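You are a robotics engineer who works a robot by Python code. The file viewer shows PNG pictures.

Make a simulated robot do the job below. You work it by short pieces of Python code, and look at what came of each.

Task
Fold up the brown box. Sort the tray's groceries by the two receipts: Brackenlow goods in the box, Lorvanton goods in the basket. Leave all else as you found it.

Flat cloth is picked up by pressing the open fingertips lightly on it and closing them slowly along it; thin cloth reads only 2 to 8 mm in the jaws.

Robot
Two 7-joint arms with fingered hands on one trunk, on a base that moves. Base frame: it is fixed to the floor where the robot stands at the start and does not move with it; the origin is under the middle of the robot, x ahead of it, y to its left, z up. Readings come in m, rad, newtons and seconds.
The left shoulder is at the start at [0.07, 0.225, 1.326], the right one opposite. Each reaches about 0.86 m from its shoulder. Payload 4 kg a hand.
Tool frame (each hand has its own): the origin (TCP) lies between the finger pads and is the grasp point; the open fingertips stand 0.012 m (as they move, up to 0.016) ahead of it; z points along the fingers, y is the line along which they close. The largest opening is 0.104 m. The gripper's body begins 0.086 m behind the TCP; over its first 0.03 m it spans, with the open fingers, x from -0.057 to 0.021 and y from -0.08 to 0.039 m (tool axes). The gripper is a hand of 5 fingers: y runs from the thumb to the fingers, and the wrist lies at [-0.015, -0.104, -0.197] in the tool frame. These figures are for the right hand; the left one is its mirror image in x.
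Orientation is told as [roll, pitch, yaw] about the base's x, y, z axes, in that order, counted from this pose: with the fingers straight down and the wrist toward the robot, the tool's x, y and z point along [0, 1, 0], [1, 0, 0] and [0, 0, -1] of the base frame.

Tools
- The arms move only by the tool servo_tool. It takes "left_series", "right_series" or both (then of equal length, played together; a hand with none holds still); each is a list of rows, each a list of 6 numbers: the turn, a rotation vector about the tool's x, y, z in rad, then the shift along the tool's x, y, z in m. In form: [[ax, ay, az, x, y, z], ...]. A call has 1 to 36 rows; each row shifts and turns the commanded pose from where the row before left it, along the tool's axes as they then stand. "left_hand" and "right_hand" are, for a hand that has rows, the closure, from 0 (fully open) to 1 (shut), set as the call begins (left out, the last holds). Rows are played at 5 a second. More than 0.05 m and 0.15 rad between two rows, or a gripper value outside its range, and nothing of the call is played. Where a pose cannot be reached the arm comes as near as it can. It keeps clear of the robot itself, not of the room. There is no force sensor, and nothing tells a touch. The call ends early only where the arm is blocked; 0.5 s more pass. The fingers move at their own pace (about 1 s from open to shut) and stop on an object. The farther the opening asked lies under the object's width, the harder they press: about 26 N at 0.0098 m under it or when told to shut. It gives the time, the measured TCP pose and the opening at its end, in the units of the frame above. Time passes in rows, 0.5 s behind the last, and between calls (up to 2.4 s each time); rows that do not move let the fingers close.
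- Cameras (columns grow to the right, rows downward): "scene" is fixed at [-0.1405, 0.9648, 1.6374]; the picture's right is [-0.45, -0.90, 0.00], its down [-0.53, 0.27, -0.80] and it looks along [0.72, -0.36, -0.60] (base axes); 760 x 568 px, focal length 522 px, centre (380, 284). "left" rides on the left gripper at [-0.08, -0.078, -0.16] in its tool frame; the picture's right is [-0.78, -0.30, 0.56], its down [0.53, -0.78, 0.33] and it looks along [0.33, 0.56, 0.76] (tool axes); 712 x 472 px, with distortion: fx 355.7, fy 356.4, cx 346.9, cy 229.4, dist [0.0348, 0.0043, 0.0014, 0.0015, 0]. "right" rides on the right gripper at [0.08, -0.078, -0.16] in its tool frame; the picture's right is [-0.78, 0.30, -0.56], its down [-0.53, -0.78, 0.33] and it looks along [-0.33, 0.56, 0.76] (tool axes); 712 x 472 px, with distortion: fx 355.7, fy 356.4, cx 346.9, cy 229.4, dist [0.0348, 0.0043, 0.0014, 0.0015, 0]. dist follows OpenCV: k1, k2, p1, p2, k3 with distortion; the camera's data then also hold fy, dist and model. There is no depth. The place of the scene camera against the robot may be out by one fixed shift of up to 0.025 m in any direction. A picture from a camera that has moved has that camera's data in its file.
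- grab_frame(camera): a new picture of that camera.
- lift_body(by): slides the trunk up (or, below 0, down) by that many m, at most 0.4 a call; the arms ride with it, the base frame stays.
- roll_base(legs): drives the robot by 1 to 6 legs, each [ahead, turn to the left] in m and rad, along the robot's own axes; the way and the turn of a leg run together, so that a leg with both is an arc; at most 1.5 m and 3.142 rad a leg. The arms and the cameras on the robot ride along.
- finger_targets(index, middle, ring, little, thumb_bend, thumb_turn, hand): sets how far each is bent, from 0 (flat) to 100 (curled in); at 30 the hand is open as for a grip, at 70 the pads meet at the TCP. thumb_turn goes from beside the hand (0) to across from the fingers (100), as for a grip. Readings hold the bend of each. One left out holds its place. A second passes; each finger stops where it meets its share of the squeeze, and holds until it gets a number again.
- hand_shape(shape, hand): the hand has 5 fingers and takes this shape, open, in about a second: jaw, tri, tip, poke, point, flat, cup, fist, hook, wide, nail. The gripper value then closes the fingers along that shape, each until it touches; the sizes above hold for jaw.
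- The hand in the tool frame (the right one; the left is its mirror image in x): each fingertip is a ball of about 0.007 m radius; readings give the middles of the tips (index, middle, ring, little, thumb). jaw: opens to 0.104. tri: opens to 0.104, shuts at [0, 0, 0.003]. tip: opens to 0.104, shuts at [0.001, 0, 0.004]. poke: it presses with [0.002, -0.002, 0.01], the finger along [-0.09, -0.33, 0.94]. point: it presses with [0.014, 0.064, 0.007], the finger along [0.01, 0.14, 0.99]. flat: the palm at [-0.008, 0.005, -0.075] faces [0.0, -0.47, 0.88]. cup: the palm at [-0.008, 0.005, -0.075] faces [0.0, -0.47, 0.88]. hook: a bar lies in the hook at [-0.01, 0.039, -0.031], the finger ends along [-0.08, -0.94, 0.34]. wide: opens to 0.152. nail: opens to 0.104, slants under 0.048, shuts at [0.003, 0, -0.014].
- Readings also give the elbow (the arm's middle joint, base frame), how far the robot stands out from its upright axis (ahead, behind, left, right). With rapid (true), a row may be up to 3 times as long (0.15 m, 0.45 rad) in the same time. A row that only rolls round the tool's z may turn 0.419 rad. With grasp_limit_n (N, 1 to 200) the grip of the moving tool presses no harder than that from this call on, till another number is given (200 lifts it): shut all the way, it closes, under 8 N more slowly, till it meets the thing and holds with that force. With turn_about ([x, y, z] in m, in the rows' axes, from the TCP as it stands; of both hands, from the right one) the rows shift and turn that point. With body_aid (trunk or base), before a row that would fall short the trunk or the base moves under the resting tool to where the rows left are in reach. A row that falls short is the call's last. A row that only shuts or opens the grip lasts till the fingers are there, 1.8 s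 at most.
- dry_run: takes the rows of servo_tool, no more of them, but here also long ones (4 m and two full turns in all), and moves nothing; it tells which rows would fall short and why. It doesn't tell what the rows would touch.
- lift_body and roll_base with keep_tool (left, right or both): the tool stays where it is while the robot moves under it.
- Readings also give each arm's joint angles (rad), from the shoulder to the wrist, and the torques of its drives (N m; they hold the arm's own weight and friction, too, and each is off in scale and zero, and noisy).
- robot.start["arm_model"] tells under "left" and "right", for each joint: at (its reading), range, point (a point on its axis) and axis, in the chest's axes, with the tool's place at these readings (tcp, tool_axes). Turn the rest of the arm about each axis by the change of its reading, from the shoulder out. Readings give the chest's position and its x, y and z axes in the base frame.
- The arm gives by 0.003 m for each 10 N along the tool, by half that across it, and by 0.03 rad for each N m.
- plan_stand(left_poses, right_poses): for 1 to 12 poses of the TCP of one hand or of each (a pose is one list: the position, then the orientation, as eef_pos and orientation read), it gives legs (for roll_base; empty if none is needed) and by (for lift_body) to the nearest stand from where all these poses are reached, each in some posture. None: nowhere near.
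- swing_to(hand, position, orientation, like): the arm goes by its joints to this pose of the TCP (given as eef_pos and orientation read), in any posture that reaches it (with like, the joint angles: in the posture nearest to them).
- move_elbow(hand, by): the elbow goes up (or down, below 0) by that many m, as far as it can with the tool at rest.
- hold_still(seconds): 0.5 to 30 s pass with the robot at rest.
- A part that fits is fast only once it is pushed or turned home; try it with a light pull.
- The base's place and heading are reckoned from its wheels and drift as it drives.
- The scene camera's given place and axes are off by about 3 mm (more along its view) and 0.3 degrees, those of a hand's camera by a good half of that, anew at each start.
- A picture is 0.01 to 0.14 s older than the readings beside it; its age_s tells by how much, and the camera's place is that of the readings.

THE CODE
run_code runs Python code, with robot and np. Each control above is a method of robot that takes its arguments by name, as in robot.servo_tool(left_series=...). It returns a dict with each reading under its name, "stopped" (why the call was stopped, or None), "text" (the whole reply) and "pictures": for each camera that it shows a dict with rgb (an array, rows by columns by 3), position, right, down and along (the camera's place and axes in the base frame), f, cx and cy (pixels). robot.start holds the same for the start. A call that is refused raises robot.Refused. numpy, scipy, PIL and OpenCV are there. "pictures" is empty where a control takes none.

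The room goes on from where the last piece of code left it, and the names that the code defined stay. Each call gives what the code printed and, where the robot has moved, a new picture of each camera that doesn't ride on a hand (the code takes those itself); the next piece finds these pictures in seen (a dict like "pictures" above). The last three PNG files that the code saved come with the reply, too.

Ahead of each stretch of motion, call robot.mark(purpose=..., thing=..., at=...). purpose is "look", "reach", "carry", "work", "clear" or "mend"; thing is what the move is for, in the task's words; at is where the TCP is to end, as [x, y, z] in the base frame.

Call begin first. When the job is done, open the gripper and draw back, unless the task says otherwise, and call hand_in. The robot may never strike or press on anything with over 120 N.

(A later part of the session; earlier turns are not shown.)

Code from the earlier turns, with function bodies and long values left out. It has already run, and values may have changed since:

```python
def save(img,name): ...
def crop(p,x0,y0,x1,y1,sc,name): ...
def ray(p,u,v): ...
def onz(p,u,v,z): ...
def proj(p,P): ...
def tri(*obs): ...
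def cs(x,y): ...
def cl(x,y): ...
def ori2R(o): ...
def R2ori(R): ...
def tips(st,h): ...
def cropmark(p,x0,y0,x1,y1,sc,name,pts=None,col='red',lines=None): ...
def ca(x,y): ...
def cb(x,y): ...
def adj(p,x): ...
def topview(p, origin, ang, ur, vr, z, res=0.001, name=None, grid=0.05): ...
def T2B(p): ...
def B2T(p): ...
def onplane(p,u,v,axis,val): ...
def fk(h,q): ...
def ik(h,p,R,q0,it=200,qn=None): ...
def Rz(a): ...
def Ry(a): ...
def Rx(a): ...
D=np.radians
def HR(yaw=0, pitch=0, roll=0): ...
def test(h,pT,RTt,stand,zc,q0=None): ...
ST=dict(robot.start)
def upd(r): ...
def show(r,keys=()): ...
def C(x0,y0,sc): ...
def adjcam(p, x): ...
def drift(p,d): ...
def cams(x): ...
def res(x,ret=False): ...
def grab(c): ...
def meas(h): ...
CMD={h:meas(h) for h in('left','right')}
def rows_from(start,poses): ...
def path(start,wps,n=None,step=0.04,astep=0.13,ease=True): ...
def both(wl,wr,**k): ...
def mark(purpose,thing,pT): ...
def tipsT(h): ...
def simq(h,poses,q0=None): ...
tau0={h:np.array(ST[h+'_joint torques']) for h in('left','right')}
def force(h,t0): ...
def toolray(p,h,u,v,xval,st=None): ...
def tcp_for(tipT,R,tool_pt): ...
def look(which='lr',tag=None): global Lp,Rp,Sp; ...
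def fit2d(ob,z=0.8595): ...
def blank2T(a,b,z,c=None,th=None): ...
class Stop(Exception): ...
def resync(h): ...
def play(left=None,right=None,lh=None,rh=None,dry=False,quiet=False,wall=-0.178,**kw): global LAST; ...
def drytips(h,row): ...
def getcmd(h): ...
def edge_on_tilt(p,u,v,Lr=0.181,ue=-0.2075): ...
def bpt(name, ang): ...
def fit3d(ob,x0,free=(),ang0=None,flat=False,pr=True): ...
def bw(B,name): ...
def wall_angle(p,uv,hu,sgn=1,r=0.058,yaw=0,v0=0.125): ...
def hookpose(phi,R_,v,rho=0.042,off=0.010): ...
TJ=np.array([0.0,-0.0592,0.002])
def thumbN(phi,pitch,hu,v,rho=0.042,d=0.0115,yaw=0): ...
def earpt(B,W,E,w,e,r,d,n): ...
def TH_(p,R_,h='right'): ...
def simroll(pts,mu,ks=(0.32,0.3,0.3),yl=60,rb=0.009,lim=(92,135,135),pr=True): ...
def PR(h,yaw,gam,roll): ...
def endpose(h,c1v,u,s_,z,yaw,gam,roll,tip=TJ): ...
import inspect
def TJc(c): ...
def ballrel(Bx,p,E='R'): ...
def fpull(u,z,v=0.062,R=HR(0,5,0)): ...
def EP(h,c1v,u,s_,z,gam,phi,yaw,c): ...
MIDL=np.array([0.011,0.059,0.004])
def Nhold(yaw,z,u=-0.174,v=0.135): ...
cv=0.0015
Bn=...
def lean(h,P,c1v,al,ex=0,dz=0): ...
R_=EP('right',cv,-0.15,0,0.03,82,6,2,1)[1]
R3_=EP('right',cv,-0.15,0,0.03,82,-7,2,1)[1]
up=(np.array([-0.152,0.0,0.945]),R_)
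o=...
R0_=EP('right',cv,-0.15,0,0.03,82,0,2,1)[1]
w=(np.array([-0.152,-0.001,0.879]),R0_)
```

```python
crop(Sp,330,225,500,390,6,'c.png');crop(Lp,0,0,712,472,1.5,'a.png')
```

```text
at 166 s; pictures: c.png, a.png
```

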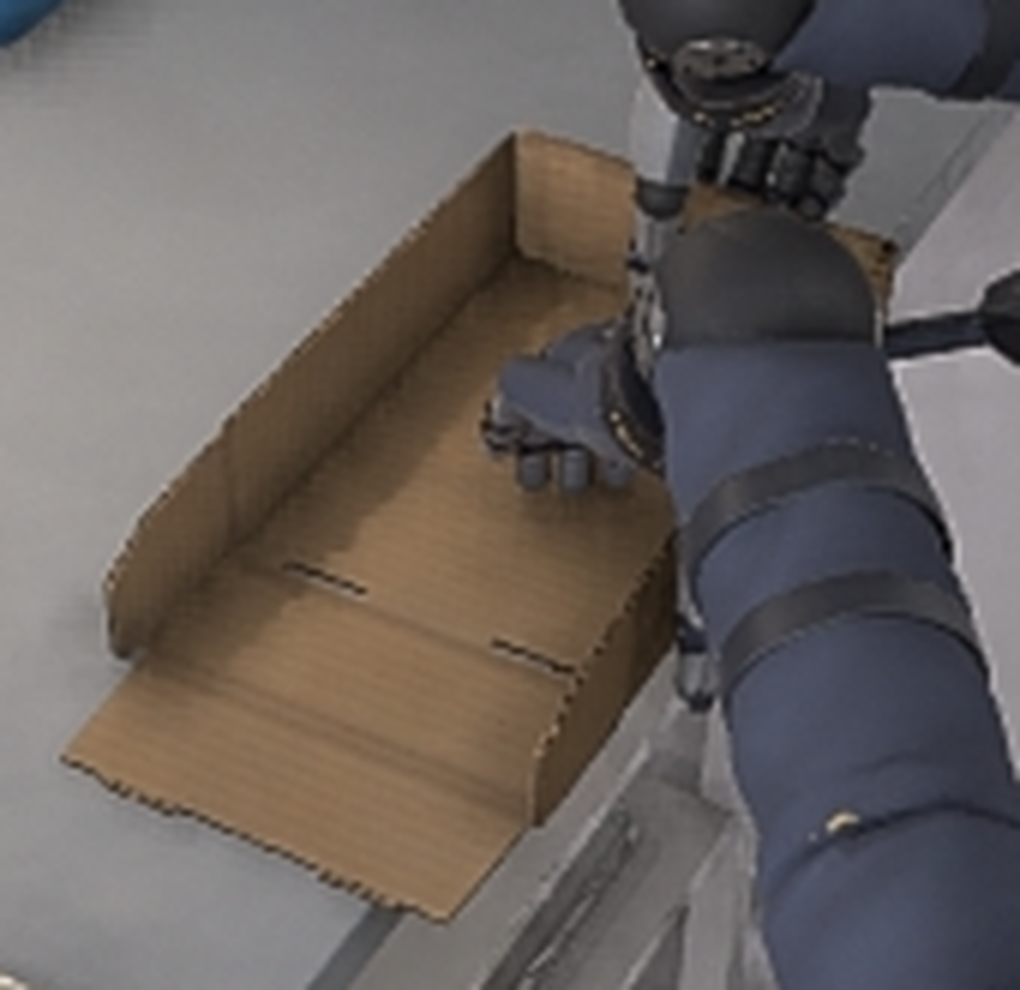

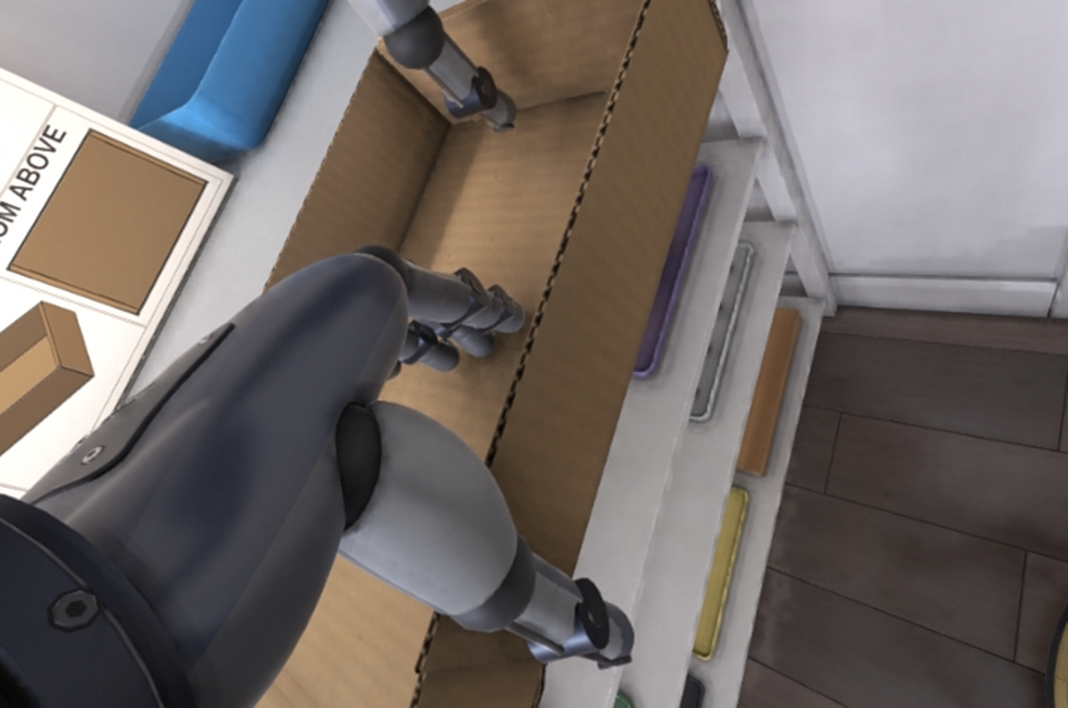

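```python
c_=C(330,225,6)
ob=[('wFR',Lp,(251,33)),('rootNR',Lp,(485,33)),('wFR',Rp,(215,189)),('wFR',Sp,c_(515,135)),('eFL',Sp,c_(63,758)),('eNL',Sp,c_(447,920)),('tFL',Sp,c_(105,582)),('wFL',Sp,c_(225,425)),('tNL',Sp,c_(535,755)),('sFL',Sp,c_(327,578)),('sNL',Sp,c_(535,656)),('rootFL',Sp,c_(230,548)),('wNL',Lp,(281,448))]
Bn=fit3d(ob,np.r_[Bn['c'],0,0,1],free=('F','N','L','FL','NL'),ang0=dict(F=86,N=92),flat=True)
B=dict(c=np.r_[Bn['c'][:2],0.8595],R=Rz(D(Bn['x'][5])),a=Bn['a'])
for k in('rootNL','rootFL','rootNR','oNL','eNL','eFL'): print(k,bw(B,k))
CAM={'right':np.array([0.08,-0.078,-0.16]),'left':np.array([-0.08,-0.078,-0.16])}
def spheres(h,P,c=0.0,elb=None):
    m=1 if h=='right' else -1;y=0.059-0.052*c
    S=[((0.08,-0.078,-0.16),0.028),((0.05,-0.085,-0.165),0.015),((-0.015,-0.104,-0.197),0.045),((-0.015,-0.06,-0.14),0.04),((-0.017,-0.03,-0.105),0.04),((0,0.015,-0.075),0.024),((-0.035,0.015,-0.075),0.024),((0,-0.05,-0.065),0.02),((0,-0.5*y-0.027,-0.03),0.011),((0,-y,0.003),0.009)]
    for x in(0.006,-0.018,-0.043): S+=[((x,y,0.0),0.009),((x,0.5*y+0.033,-0.035),0.011)]
    out=[(P[0]+P[1]@(np.array(p)*[m,1,1]),r) for p,r in S]
    if elb is not None: out+=[(out[2][0]+(elb-out[2][0])*t,0.048) for t in(0.15,0.3,0.5)]
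    return out
def clear(pl,pr,cl=0,cr=0):
    n=max(len(pl),len(pr));pl=list(pl)+[pl[-1]]*(n-len(pl));pr=list(pr)+[pr[-1]]*(n-len(pr))
    ol=simq('left',pl);orr=simq('right',pr);o=[]
    for a,b,x,y in zip(pl,pr,ol,orr):
        A=spheres('left',a,cl,x[2]);Bs=spheres('right',b,cr,y[2])
        o.append(min((np.linalg.norm(p-q)-r-s,i,j) for i,(p,r) in enumerate(A) for j,(q,s) in enumerate(Bs)))
    print('clear mm',[int(v[0]*1000) for v in o],'worst',min(o)[1:],'r elbow',min(y[2][1] for y in orr).round(3),'ik',max(max(x[1] for x in ol),max(y[1] for y in orr)).round(4))
    return ol,orr
Rh=HR(90,-1.5)
hold=lambda z:(np.array([-0.160,0.078,z]),Rh)
pr=path(CMD['right'],[(np.array([-0.15,-0.001,0.94]),HR(-82,4)),(np.array([-0.115,0.03,0.965]),HR(-10,0)),(np.array([-0.125,0.065,0.96]),HR(55,0)),hold(0.94),hold(0.885)],astep=0.145)+[hold(0.872),hold(0.861)]
lc=CMD['left'];RL=HR(8,30)
l0=Nhold(-41,0.872,v=0.132)
wl=[TH_((-0.275,0.215,0.885),HR(-33,10)),TH_((-0.272,0.25,0.89),HR(-10,25)),TH_(earpt(B,'N','L',85,0,0.028,0.048,0.018),RL)]
pl=[l0]+path(l0,wl)
print(len(pr),len(pl));ol,orr=clear(pl,pr);print(orr[-1][0].round(2))
swN=[TH_(earpt(B,'N','L',w,e,0.028,0.048,0.007),HR(8,pt)) for w,e,pt in[(86,10,30),(88,32,30),(90,55,29),(90,78,28),(88,100,27),(86,120,26),(84,135,25),(84,143,25)]]
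ol,orr=clear(pl+swN,pr[-1:]);
```

```text
c [-0.159   0.1133  0.8613] rpy [0.6 0.2 0.8] {'F': 89.1, 'N': 89.1, 'L': 1.8, 'FL': -3.6, 'NL': 2.9} res px [1.1 1.  1.2 0.6 0.3 1.  2.  1.4 0.5 1.1 1.4 1.6 0. ]
rootNL [-0.2446  0.2296  0.8595]
rootFL [-0.0767  0.232   0.8595]
rootNR [-0.2414 -0.0053  0.8595]
oNL [-0.2445  0.2916  0.8614]
eNL [-0.2379  0.3547  0.8634]
eFL [-0.0869  0.3568  0.8634]
27 10
clear mm [43, 37, 56, 69, 83, 97, 111, 121, 130, 141, 151, 146, 140, 136, 135, 136, 140, 145, 152, 145, 132, 123, 120, 124, 126, 129, 133] worst (0, 18) r elbow -0.162 ik 0.0002
[ 0.57  0.38 -0.64  1.28  1.18 -1.34 -1.2 ]
clear mm [-7, -8, -1, 13, 34, 56, 78, 100, 122, 133, 134, 125, 109, 90, 72, 58, 52, 51] worst (12, 11) r elbow -0.2 ik 0.0001
at 166 s; pictures: none, as the robot has not moved
```

```python
mark('reach','brown box',pr[-1][0])
play(left=pl,right=pr,rh=0.0)
look();print(tipsT('left')[4],force('right',tau0['right']))
```

```text
t 173.0 stopped None
left T [-0.2148  0.2847  0.9176] rpyT [ -0.  -30.    7.8] open 0.0951 jaw elbow [-0.631  0.479  1.003]
   q [-0.117, 0.22, -0.691, 1.974, -0.867, -1.028, 1.077] tau [6.16, -2.14, 0.63, 8.43, -0.89, 0.83, 0.05]
right T [-0.1587  0.0787  0.8739] rpyT [-0.9 -1.1 90.3] open 0.0972 jaw elbow [-0.425 -0.154  1.083]
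   q [0.599, 0.424, -0.691, 1.293, 1.283, -1.292, -1.211] tau [5.0, 2.53, -0.97, -0.07, -1.97, 0.36, -0.11]
base [-0.6806  0.1939] -0.07 chest z 1.3263
  err left [0.1 0.4 0.4] [-0.   0.  -0.2]
  err right [ 1.3  0.7 12.9] [ 2.6 -0.9  0.3]
[-0.2653  0.2774  0.8876] [  7.3   2.4 -14.1]
at 173 s; pictures: scene, l.png, r.png
```

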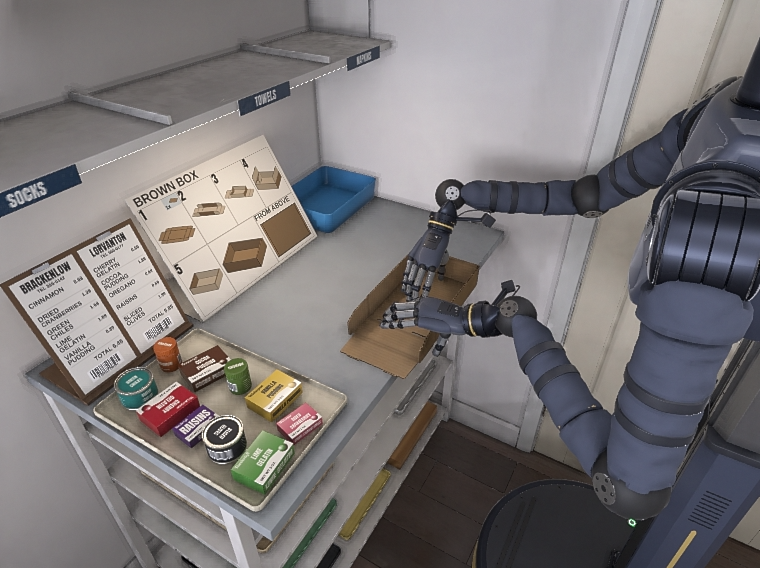

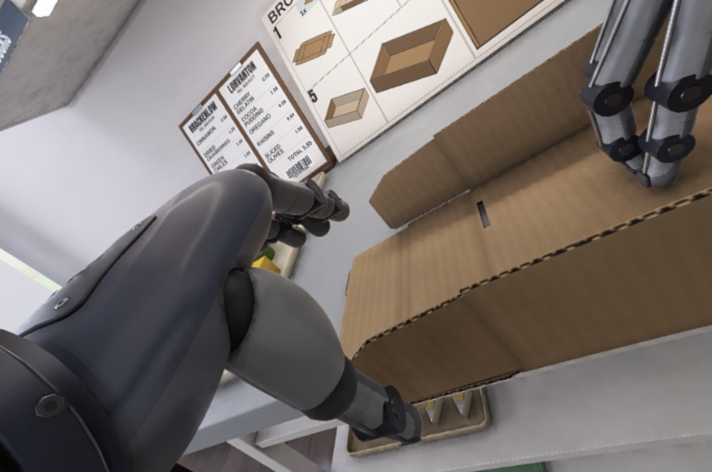

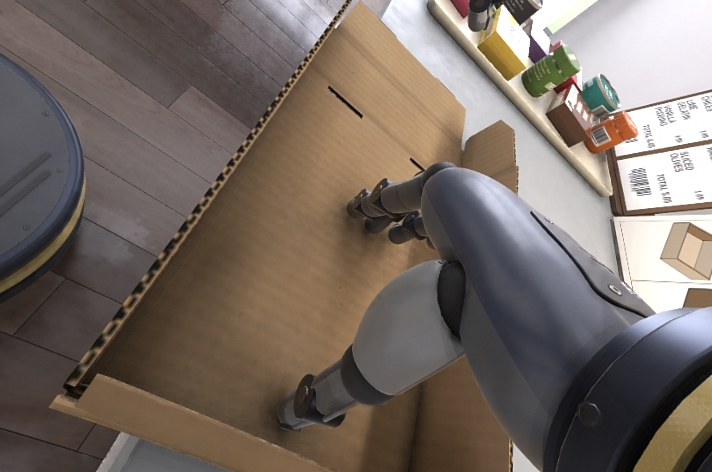

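```python
ob=[('wNL',Lp,(461,291)),('rootNL',Lp,(521,371)),('sFL',Lp,(483,214)),('wFL',Lp,(434,134)),('tFL',Lp,(369,201)),('eFL',Lp,(355,257)),('sNL',Rp,(346,102)),('wNR',Rp,(66,386)),('oNR',Rp,(53,404)),('tFL',Rp,(502,121)),('eFL',Rp,(466,113)),('cFL',Rp,(515,131))]
Bn=fit3d(ob,np.r_[Bn['c'],0,0,1],free=('F','N','L','FL'),ang0=dict(F=86,N=88,R=90),flat=True)
B=dict(c=np.r_[Bn['c'][:2],0.8595],R=Rz(D(Bn['x'][5])),a=Bn['a']);print(bw(B,'rootNL'))
assert np.linalg.norm(B['c'][:2]-[-0.159,0.1133])<0.005
swN=[TH_(earpt(B,'N','L',w,e,0.028,0.048,0.007),HR(8,pt)) for w,e,pt in[(87,10,30),(89,32,30),(90,55,29),(90,78,28),(88,100,27),(86,120,26),(85,135,25),(85,143,25)]]
mark('work','brown box',swN[-1][0]);tau0['left']=np.array(ST['left_joint torques'])
play(left=swN);look();print(tipsT('left')[4],force('left',tau0['left']))
```

```text
c [-0.1563  0.1133  0.8575] rpy [-0.  -0.6 -0.9] {'F': 83.6, 'N': 90.7, 'R': 90.0, 'L': -0.4, 'FL': 2.6} res px [5.6 1.  0.8 2.4 2.4 1.6 3.9 6.5 3.9 1.7 0.9 1.6]
[-0.2385  0.2321  0.8595]
t 176.0 stopped None
left T [-0.1521  0.2049  0.9176] rpyT [  0.1 -25.2   7.8] open 0.0916 jaw elbow [-0.534  0.423  1.004]
   q [0.187, 0.058, -0.819, 1.702, -0.74, -1.183, 1.072] tau [9.23, -6.42, 0.99, 8.05, -0.7, 0.67, 0.09]
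right T [-0.1601  0.0789  0.8742] rpyT [-0.6 -1.2 90.6] open 0.1034 jaw elbow [-0.426 -0.155  1.081]
   q [0.597, 0.428, -0.691, 1.299, 1.283, -1.295, -1.21] tau [5.85, 1.9, -0.8, 0.43, -1.87, 0.74, -0.11]
base [-0.6806  0.1939] 0.05 chest z 1.3253
  err left [1.7 0.1 0.4] [ 0.1 -0.2 -0.2]
  err right [-0.1  0.9 13.2] [ 2.7 -0.6  0.6]
[-0.2008  0.1969  0.8927] [ 0.8 -0.8 -0.2]
at 176 s; pictures: scene, l.png, r.png
```

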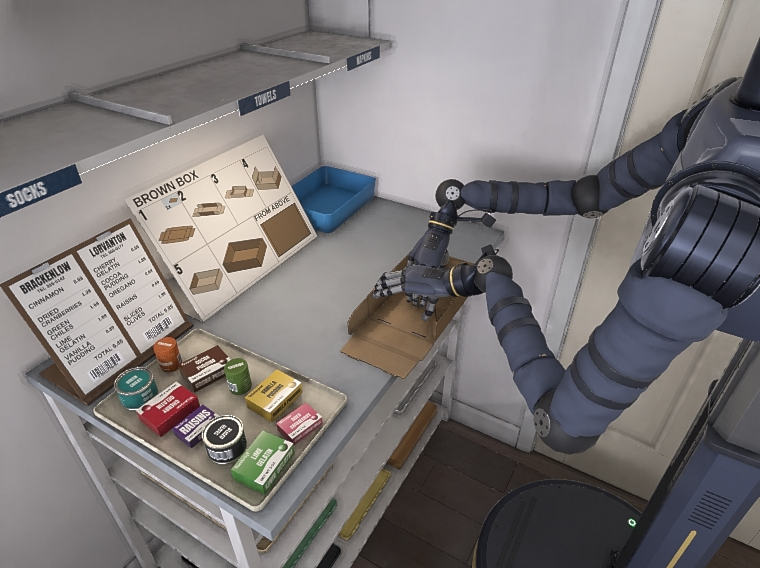

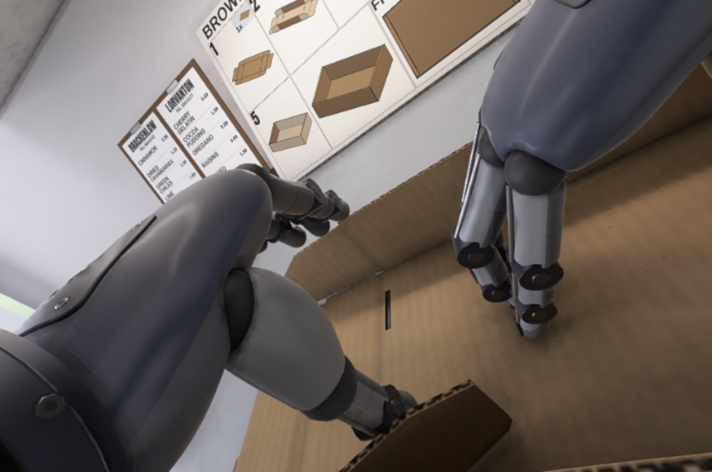

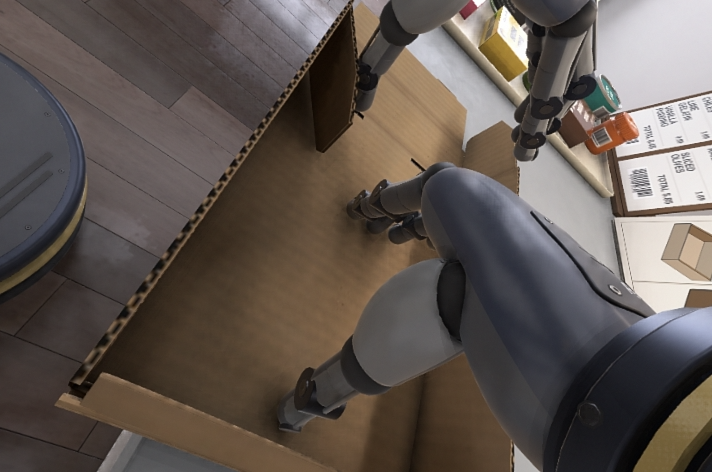

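```python
for n,l,r_ in[('t',(470,381),(353,122)),('b',(511,422),(321,152)),('sFL near end',(388,329),(412,160))]:
    X,e=tri((Lp,*l),(Rp,*r_));print(n,B2T(X).round(4),np.round(e,4))
ob=[('tNL',Lp,(470,381)),('bNL',Lp,(511,422)),('sFL',Lp,(388,309)),('wFL',Lp,(338,222)),('rootFL',Lp,(381,272)),('tNL',Rp,(353,122)),('bNL',Rp,(321,152)),('wNR',Rp,(72,384)),('tFL',Rp,(502,121)),('eFL',Rp,(467,113)),('cFL',Rp,(515,131)),('rootNL',Rp,(308,72))]
Bn=fit3d(ob,np.r_[Bn['c'],0,0,1],free=('F','N','L','FL','NL'),ang0=dict(F=86,N=88,R=90,NL=135),flat=True);print(bw(Bn,'rootNL'),bw(Bn,'rootFL'))
```

```text
t [-0.2033  0.1621  0.8998] [0.0008 0.0008]
b [-0.2039  0.1627  0.864 ] [0.0012 0.0012]
sFL near end [-0.1297  0.2283  0.8581] [0.0003 0.0003]
c [-0.1577  0.1138  0.8591] rpy [-0.7 -0.6 -0.8] {'F': 86.6, 'N': 91.3, 'R': 90.0, 'NL': 152.0, 'L': 0.1, 'FL': 1.1} res px [4.1 5.7 2.6 0.2 4.8 5.6 1.2 1.3 2.3 0.7 0.7 6.3]
[-0.24    0.2324  0.8569] [-0.0721  0.2301  0.8587]
at 176 s; pictures: none, as the robot has not moved
```

```python
B=dict(c=np.array([-0.158,0.1137,0.8595]),R=Rz(0),a=Bn['a'])
rel=[TH_(earpt(B,'N','L',w,e,0.028,0.048,0.007),HR(8,pt)) for w,e,pt in[(87,125,25),(88,102,24),(88,78,23)]]
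Rf=HR(4,6)
wps=[TH_((-0.155,0.268,0.907),HR(7,20)),TH_((-0.075,0.277,0.937),HR(5,11)),TH_(earpt(B,'F','L',87,0,0.06,0.048,0.018),Rf),TH_(earpt(B,'F','L',87,0,0.028,0.048,0.018),Rf)]
pl=rel+path(rel[-1],wps,step=0.035,ease=False)
for p in pl: print((p[0]+p[1]@TJ).round(3),(p[0]+p[1]@MIDL).round(3))
swF=[TH_(earpt(B,'F','L',w,e,0.028,0.048,0.008),Rf) for w,e in[(88,8),(90,30),(90,53),(90,76),(89,98),(87,118),(85,133),(85,141)]]
ol,orr=clear(pl+swF,[CMD['right']])
mark('reach','brown box',pl[-1][0])
play(left=pl);look();print(tipsT('left')[4])
```

```text
[-0.199  0.209  0.89 ] [-0.094  0.235  0.938]
[-0.194  0.228  0.889] [-0.087  0.254  0.935]
[-0.197  0.248  0.889] [-0.09   0.274  0.933]
[-0.169  0.264  0.901] [-0.06   0.289  0.942]
[-0.139  0.271  0.914] [-0.028  0.294  0.949]
[-0.106  0.274  0.928] [0.007 0.297 0.956]
[-0.077  0.277  0.937] [0.038 0.298 0.958]
[-0.054  0.279  0.919] [0.063 0.298 0.93 ]
[-0.056  0.279  0.887] [0.061 0.298 0.897]
clear mm [55, 71, 91, 102, 104, 110, 122, 124, 103, 100, 97, 87, 74, 60, 48, 41, 38] worst (0, 4) r elbow -0.15 ik 0.0001
t 178.4 stopped None
left T [0.0033 0.2838 0.8973] rpyT [ 0.3 -5.9  4.2] open 0.1009 jaw elbow [-0.387  0.445  1.082]
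   q [0.695, 0.12, -0.702, 1.117, 0.021, -1.037, 0.752] tau [16.01, -1.97, 3.74, 7.45, -0.59, 0.97, 0.12]
right T [-0.1599  0.0783  0.8737] rpyT [-0.7 -1.1 90.3] open 0.0972 jaw elbow [-0.426 -0.155  1.081]
   q [0.597, 0.428, -0.691, 1.297, 1.283, -1.293, -1.208] tau [6.18, 0.83, -0.92, 0.76, -1.68, 0.63, -0.04]
base [-0.6806  0.1939] 0.05 chest z 1.3251
  err left [0.3 0.5 2.6] [0.3 0.1 0.2]
  err right [ 0.1  0.3 12.7] [ 2.6 -0.7  0.3]
[-0.0552  0.2794  0.8891]
at 178 s; pictures: scene, l.png, r.png
```

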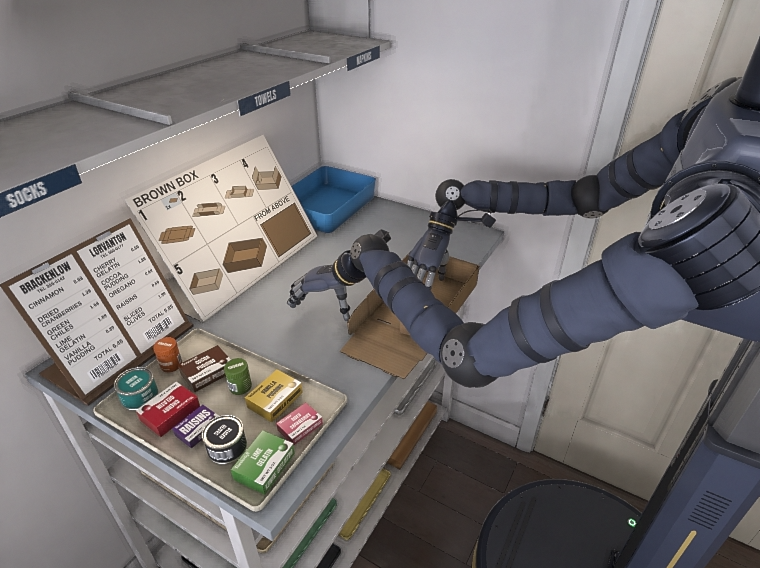

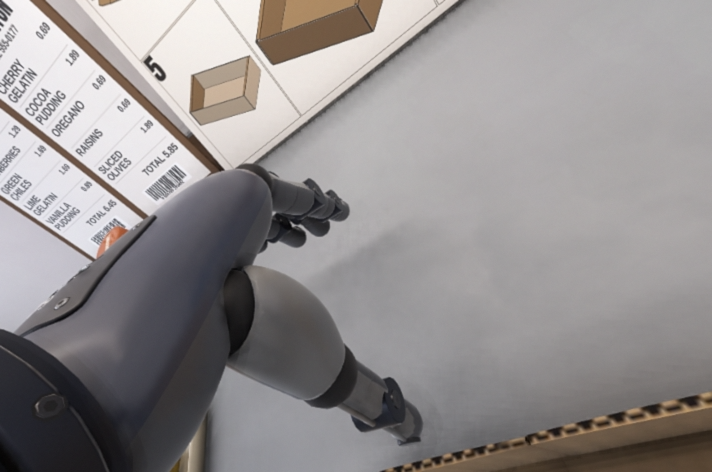

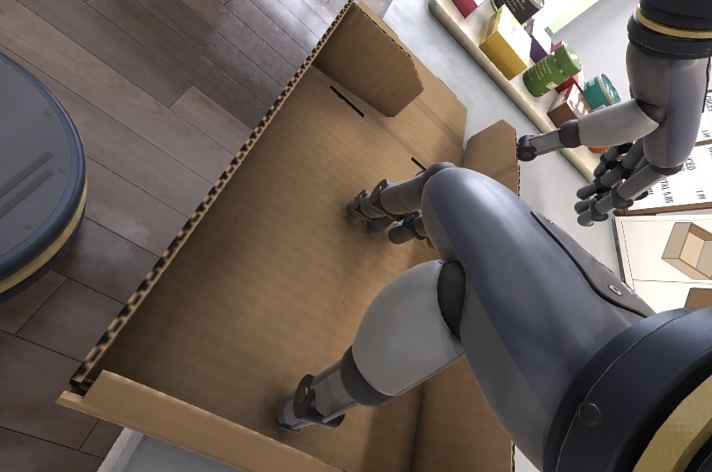

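```python
mark('work','brown box',swF[-1][0])
play(left=swF);look();print(tipsT('left')[4])
```

```text
t 180.6 stopped None
left T [-0.0507  0.2027  0.8997] rpyT [ 0.1 -6.   4.2] open 0.0977 jaw elbow [-0.406  0.412  1.062]
   q [0.613, 0.019, -0.784, 1.257, -0.126, -1.189, 0.887] tau [15.77, -5.45, 3.64, 7.2, -0.7, 1.08, 0.17]
right T [-0.1601  0.0788  0.8741] rpyT [-0.7 -1.1 90.3] open 0.0939 jaw elbow [-0.426 -0.155  1.081]
   q [0.599, 0.428, -0.691, 1.299, 1.283, -1.295, -1.208] tau [5.85, 1.25, -0.8, 0.18, -1.8, 0.67, -0.08]
base [-0.6806  0.1939] 0.05 chest z 1.3248
  err left [-0.4 -0.3  1. ] [ 0.1 -0.   0.2]
  err right [-0.1  0.8 13.1] [ 2.6 -0.7  0.3]
[-0.1104  0.1976  0.8919]
at 181 s; pictures: scene, l.png, r.png
```

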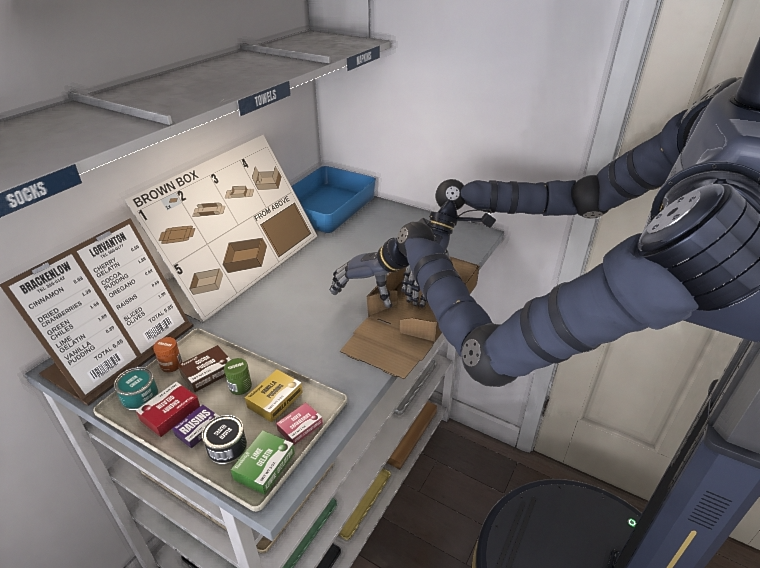

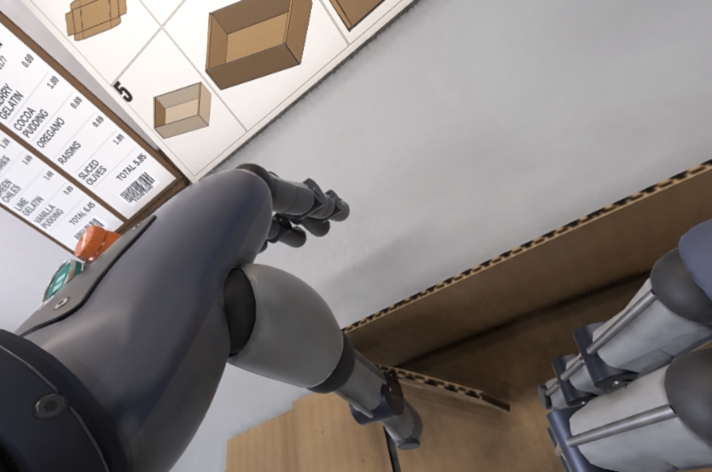

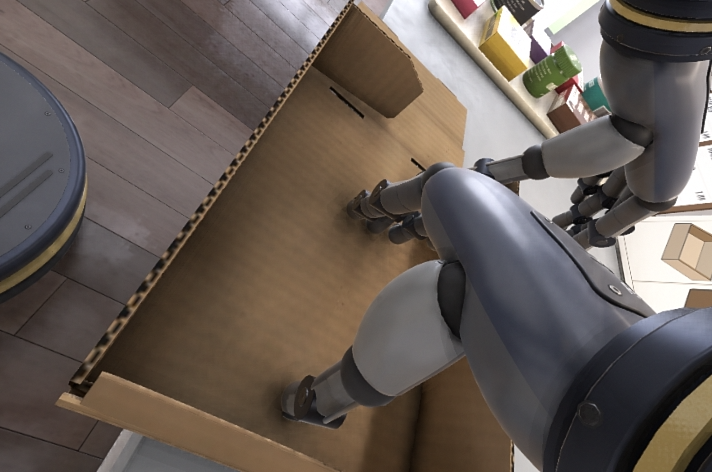

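```python
p=B2T(onz(Lp,508,408,0.8975));print('tFL',p,np.degrees(np.arctan2(-0.074-p[0],p[1]-0.231)))
cl=0.233
def EP2(h,c1v,u,s,z,yaw,gam,roll,c): return endpose(h,c1v,u,s,z,yaw,gam,roll,TJc(c))
E=[(-0.222,0.108,-0.020,0,8,0),(-0.222,0.108,-0.004,0,8,0),(-0.221,0.106,0.027,0,13,8),(-0.216,0.090,0.062,2,24,30),(-0.200,0.061,0.089,4,37,58),(-0.180,0.022,0.102,8,46,84),(-0.163,-0.008,0.104,14,50,104)]
Es=[EP2('left',cl,*k,0.5) for k in E]+[EP('left',cl,-0.152,-0.036,0.096,54,20,-3,0.5)]
rel=[TH_(earpt(B,'F','L',w,e,0.028,0.048,0.008),Rf) for w,e in[(87,124),(88,100),(88,76)]]
pre=(Es[0][0]+[-0.042,0,0],Es[0][1])
ent=rel+path(rel[-1],[TH_((-0.13,0.275,0.905),HR(4,14)),TH_((-0.19,0.305,0.905),HR(3,32)),TH_((-0.262,0.332,0.868),HR(1,60)),pre],ease=False,astep=0.14)
for p in ent: print((p[0]+p[1]@TJ).round(3),(p[0]+p[1]@MIDL).round(3))
lift=path(pre,[Es[0]],step=0.016,ease=False)+[Es[1]]+path(Es[1],Es[2:],step=0.02,astep=0.14,ease=False)
print(len(ent),len(lift))
ol,orr=clear(ent+lift,[CMD['right']],cl=0.5)
for o in ol[::3]: print(o[0].round(2),o[2].round(3))
print(robot.dry_run(left_series=rows_from(CMD['left'],(ent+lift)[:36]))['text'][:300])
```

```text
tFL [-0.1178  0.1528  0.8975] 150.76845596949568
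[-0.118  0.211  0.89 ] [-0.001  0.23   0.9  ]
[-0.123  0.231  0.889] [-0.006  0.25   0.9  ]
[-0.119  0.251  0.889] [-0.002  0.27   0.899]
[-0.129  0.274  0.905] [-0.015  0.293  0.931]
[-0.151  0.289  0.908] [-0.041  0.307  0.949]
[-0.179  0.301  0.907] [-0.076  0.318  0.962]
[-0.203  0.31   0.901] [-0.108  0.326  0.969]
[-0.227  0.319  0.891] [-0.141  0.333  0.972]
[-0.247  0.326  0.881] [-0.173  0.339  0.972]
[-0.261  0.332  0.869] [-0.199  0.344  0.97 ]
[-0.268  0.336  0.855] [-0.22   0.347  0.963]
[-0.272  0.339  0.836] [-0.239  0.35   0.95 ]
[-0.272  0.341  0.815] [-0.254  0.352  0.932]
13 20
clear mm [45, 59, 75, 102, 119, 141, 152, 163, 171, 179, 185, 191, 196, 190, 185, 181, 182, 188, 184, 180, 175, 171, 165, 159, 153, 145, 136, 126, 116, 105, 94, 81, 66] worst (0, 4) r elbow -0.151 ik 0.0002
[ 0.58  0.06 -0.78  1.32 -0.12 -1.2   0.88] [-0.419  0.424  1.058]
[ 0.47  0.24 -0.75  1.58 -0.16 -1.17  0.89] [-0.453  0.485  1.044]
[ 0.09  0.44 -0.78  1.92 -0.76 -0.96  1.24] [-0.57   0.546  1.023]
[-0.16  0.51 -0.84  1.8  -1.68 -0.97  1.97] [-0.646  0.568  1.032]
[-0.06  0.38 -0.98  1.21 -2.18 -1.46  2.5 ] [-0.621  0.527  1.013]
[ 0.02  0.35 -0.97  1.14 -2.16 -1.41  2.54] [-0.594  0.517  1.01 ]
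[-0.07  0.42 -0.88  1.51 -1.97 -1.24  2.42] [-0.621  0.542  1.018]
[-0.15  0.35 -0.77  1.77 -1.65 -1.12  2.3 ] [-0.644  0.521  1.012]
[-0.15  0.15 -0.66  1.9  -1.32 -1.16  2.09] [-0.647  0.458  0.999]
[-0.08 -0.1  -0.56  1.9  -1.12 -1.33  1.98] [-0.624  0.375  0.998]
[ 0.03 -0.36 -0.44  1.78 -1.02 -1.5   2.01] [-0.585  0.296  1.02 ]
every row is in reach
left fingertips at the last pose, as now bent (base frame): [[0.58, 0.588, 0.93], [0.572, 0.578, 0.92], [0.56, 0.566, 0.913], [0.541, 0.553, 0.92], [0.643, 0.49, 0.971]]
at 183 s; pictures: scene
```

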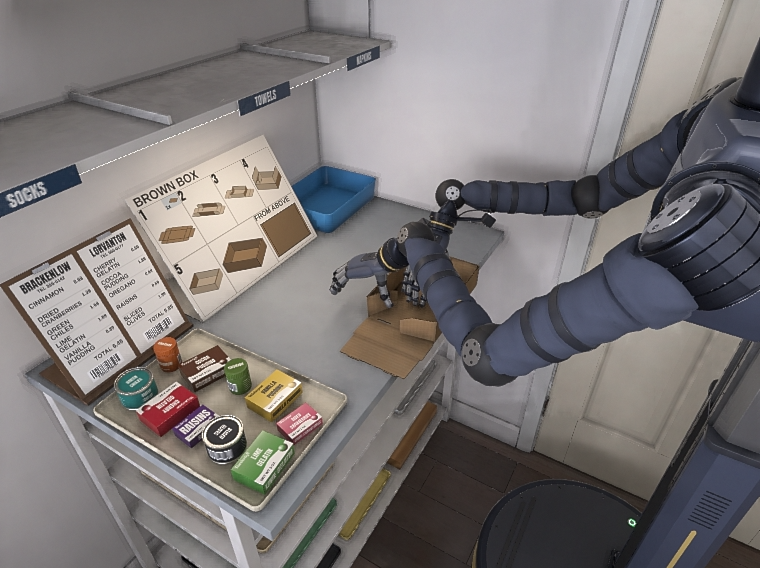

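```python
fin=[EP('left',cl,-0.152,-0.044,0.085,57,20,-2,0.5),EP('left',cl,-0.152,-0.0495,0.072,60,19,-1,0.5),EP('left',cl,-0.152,-0.0505,0.056,63,15,0,0.5),EP('left',cl,-0.152,-0.0435,0.037,72,7,2,0.63),EP('left',cl,-0.152,-0.031,0.022,80,5,2,0.8),EP('left',cl,-0.152,-0.012,0.017,82,5,2,1.0),EP('left',cl,-0.152,-0.012,0.005,82,-5,2,1.0)]
seq=ent[::2]+lift[::2]+[lift[-1]]+fin
print(len(seq));print(robot.dry_run(left_series=rows_from(CMD['left'],seq))['text'][:900])
ol,orr=clear(ent+lift+fin,[CMD['right']],cl=0.6)
for o in ol[-8:]: print(o[0].round(2),o[2].round(3),round(o[1],4))
```

```text
25
every row is in reach
left fingertips at the last pose, as now bent (base frame): [[0.588, 0.595, 0.871], [0.574, 0.586, 0.868], [0.559, 0.577, 0.87], [0.545, 0.565, 0.886], [0.645, 0.486, 0.864]]
clear mm [45, 59, 75, 102, 119, 141, 152, 163, 170, 178, 185, 191, 196, 190, 185, 181, 182, 187, 185, 181, 177, 173, 169, 163, 157, 150, 141, 130, 120, 109, 97, 84, 68, 55, 43, 34, 29, 26, 31, 15] worst (7, 11) r elbow -0.151 ik 0.0002
[ 0.13 -0.38 -0.42  1.69 -0.84 -1.61  2.19] [-0.556  0.289  1.027] 0.0002
[ 0.15 -0.38 -0.41  1.65 -0.8  -1.62  2.16] [-0.548  0.289  1.028] 0.0002
[ 0.18 -0.38 -0.4   1.59 -0.78 -1.63  2.13] [-0.541  0.289  1.03 ] 0.0002
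[ 0.21 -0.38 -0.41  1.51 -0.8  -1.65  2.11] [-0.531  0.29   1.033] 0.0
[ 0.33 -0.38 -0.43  1.33 -0.8  -1.76  2.03] [-0.499  0.289  1.044] 0.0002
[ 0.42 -0.38 -0.4   1.19 -0.74 -1.82  1.99] [-0.473  0.289  1.056] 0.0002
[ 0.43 -0.37 -0.38  1.17 -0.72 -1.82  1.96] [-0.469  0.292  1.056] 0.0
[ 0.5  -0.38 -0.48  0.96 -0.77 -1.85  2.08] [-0.453  0.287  1.068] 0.0002
at 183 s; pictures: scene
```

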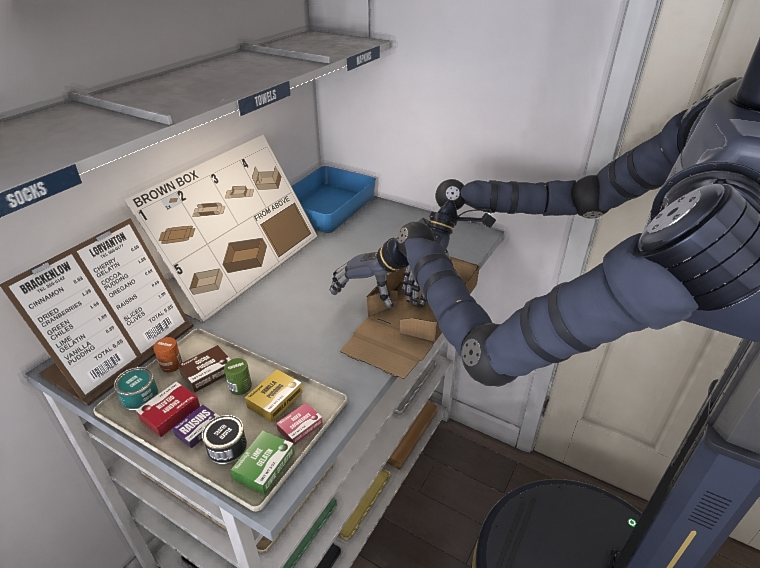

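```python
mark('reach','brown box',ent[-1][0])
play(left=ent);look();print(tipsT('left')[4])
```

```text
t 185.7 stopped None
left T [-0.2633  0.3413  0.8743] rpyT [  1.  -82.2  -0.9] open 0.0986 jaw elbow [-0.611  0.532  1.013]
   q [-0.044, 0.391, -1.011, 1.206, -2.159, -1.478, 2.498] tau [4.4, 3.19, 1.99, 6.04, -0.46, -1.01, 0.05]
right T [-0.1599  0.0791  0.874 ] rpyT [-0.7 -1.1 90.3] open 0.0965 jaw elbow [-0.428 -0.158  1.08 ]
   q [0.597, 0.428, -0.693, 1.299, 1.281, -1.293, -1.206] tau [6.47, 1.14, -1.19, 0.0, -1.95, 0.56, -0.07]
base [-0.6806  0.1939] 0.05 chest z 1.3255
  err left [2.4 0.3 0.2] [ 0.1 -0.2  0. ]
  err right [ 0.1  1.1 13. ] [ 2.6 -0.7  0.3]
[-0.2703  0.3415  0.8149]
at 186 s; pictures: scene, l.png, r.png
```

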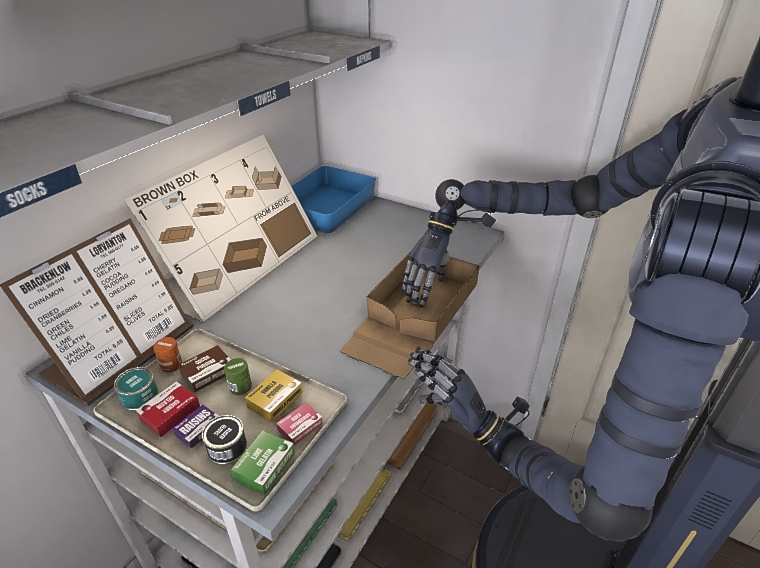

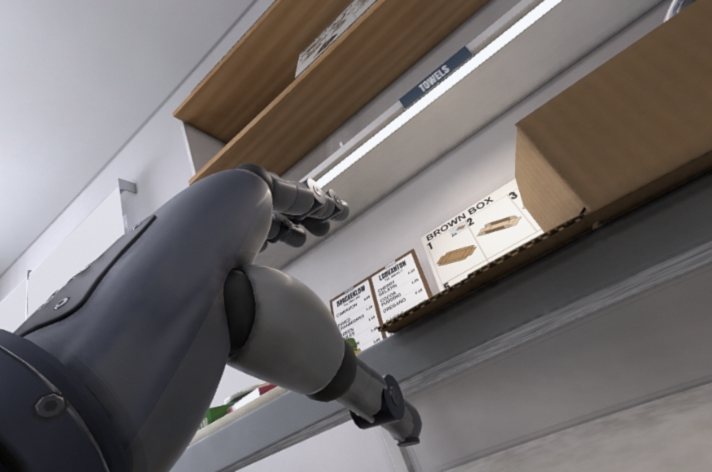

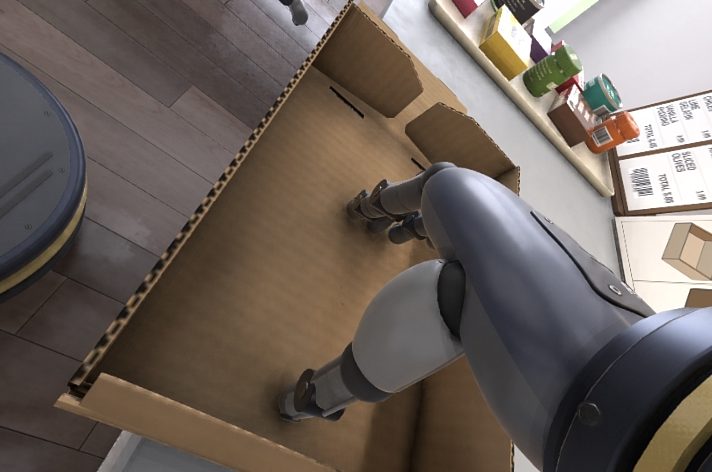

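```python
crop(Sp,330,245,500,390,6,'c.png');crop(Lp,340,170,640,410,4,'a.png')
X,e=tri((Lp,382,329),(Sp,404.3,377.5));print(B2T(X),e)
X,e=tri((Lp,517,124),(Rp,352,2));print('wNL',B2T(X),e)
for uv in[(370,347),(500,283),(600,228),(700,176)]: print(B2T(onz(Lp,*uv,0.857)))
print(B2T(Lp['position']))
```

```text
[-0.2335  0.3493  0.8593] [0.0013797779905946675, 0.0013797779905944446]
wNL [-0.2393  0.2285  0.9166] [0.000639795052502134, 0.0006397950525018935]
[-0.2081  0.3748  0.857 ]
[-0.1919  0.2834  0.857 ]
[-0.2022  0.2245  0.857 ]
[-0.2055  0.1799  0.857 ]
[-0.4314  0.2647  0.8195]
at 186 s; pictures: c.png, a.png
```

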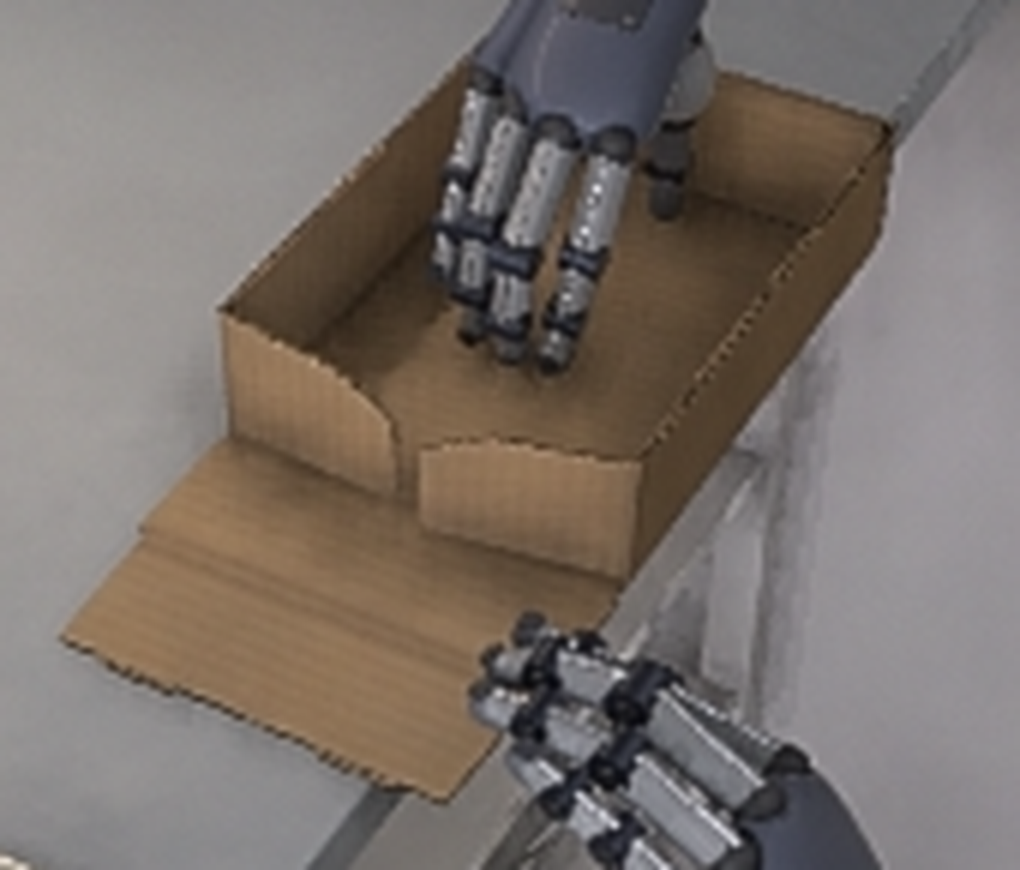

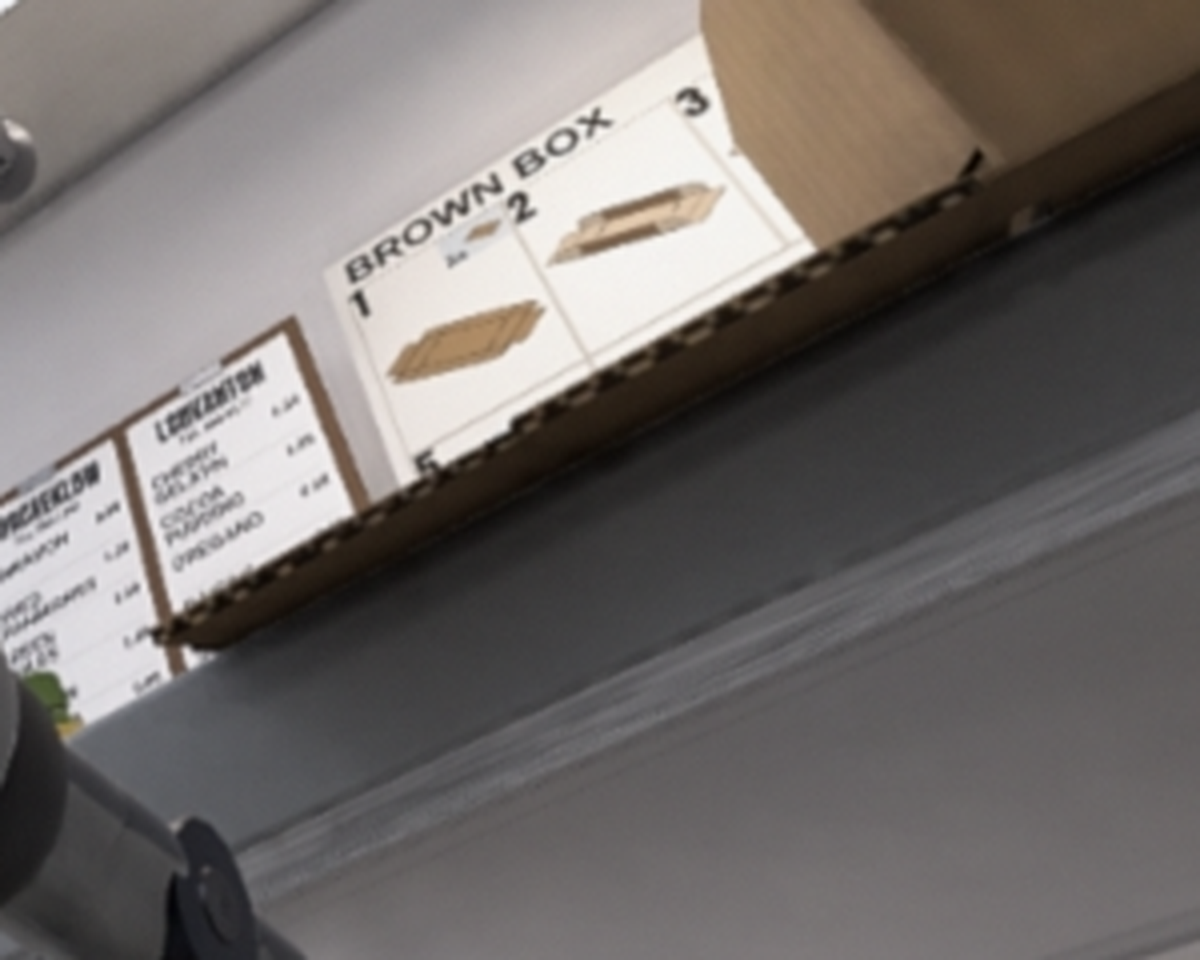

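```python
cl=0.231
E=[(-0.222,0.106,-0.020,0,8,0),(-0.222,0.106,-0.004,0,8,0),(-0.220,0.104,0.027,0,13,8),(-0.213,0.089,0.061,2,24,30),(-0.198,0.061,0.088,4,37,58),(-0.180,0.022,0.102,8,46,84),(-0.163,-0.008,0.104,14,50,104)]
Es=[EP2('left',cl,*k,0.5) for k in E]+[EP('left',cl,-0.152,-0.036,0.096,54,20,-3,0.5)]
lift=path(CMD['left'],[Es[0]],step=0.016,ease=False)+[Es[1]]+path(Es[1],Es[2:5],step=0.018,astep=0.14,ease=False)
mark('work','brown box',lift[-1][0])
play(left=lift,lh=0.5);look();print(tipsT('left')[4]);crop(Sp,330,245,500,390,6,'c.png')
```

```text
t 189.6 stopped None
left T [-0.1881  0.3225  0.964 ] rpyT [-48.5 -25.3  65.3] open 0.0512 jaw elbow [-0.617  0.468  0.999]
   q [-0.068, 0.187, -0.733, 1.902, -1.196, -1.292, 2.105] tau [5.45, -2.67, 0.07, 8.07, -0.99, 0.63, 0.04]
right T [-0.1554  0.0812  0.8731] rpyT [-1.  -1.1 89.3] open 0.0967 jaw elbow [-0.426 -0.155  1.081]
   q [0.597, 0.424, -0.691, 1.297, 1.272, -1.278, -1.197] tau [3.76, 3.55, -2.1, 0.04, -1.63, -1.87, -0.16]
base [-0.6805  0.1939] 0.05 chest z 1.3258
  err left [ 2.3  2.1 -1.8] [ 0.2 -0.2 -0.1]
  err right [ 4.6  3.2 12.1] [ 2.6 -1.  -0.7]
[-0.198   0.2952  0.9483]
at 190 s; pictures: scene, l.png, r.png, c.png
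```

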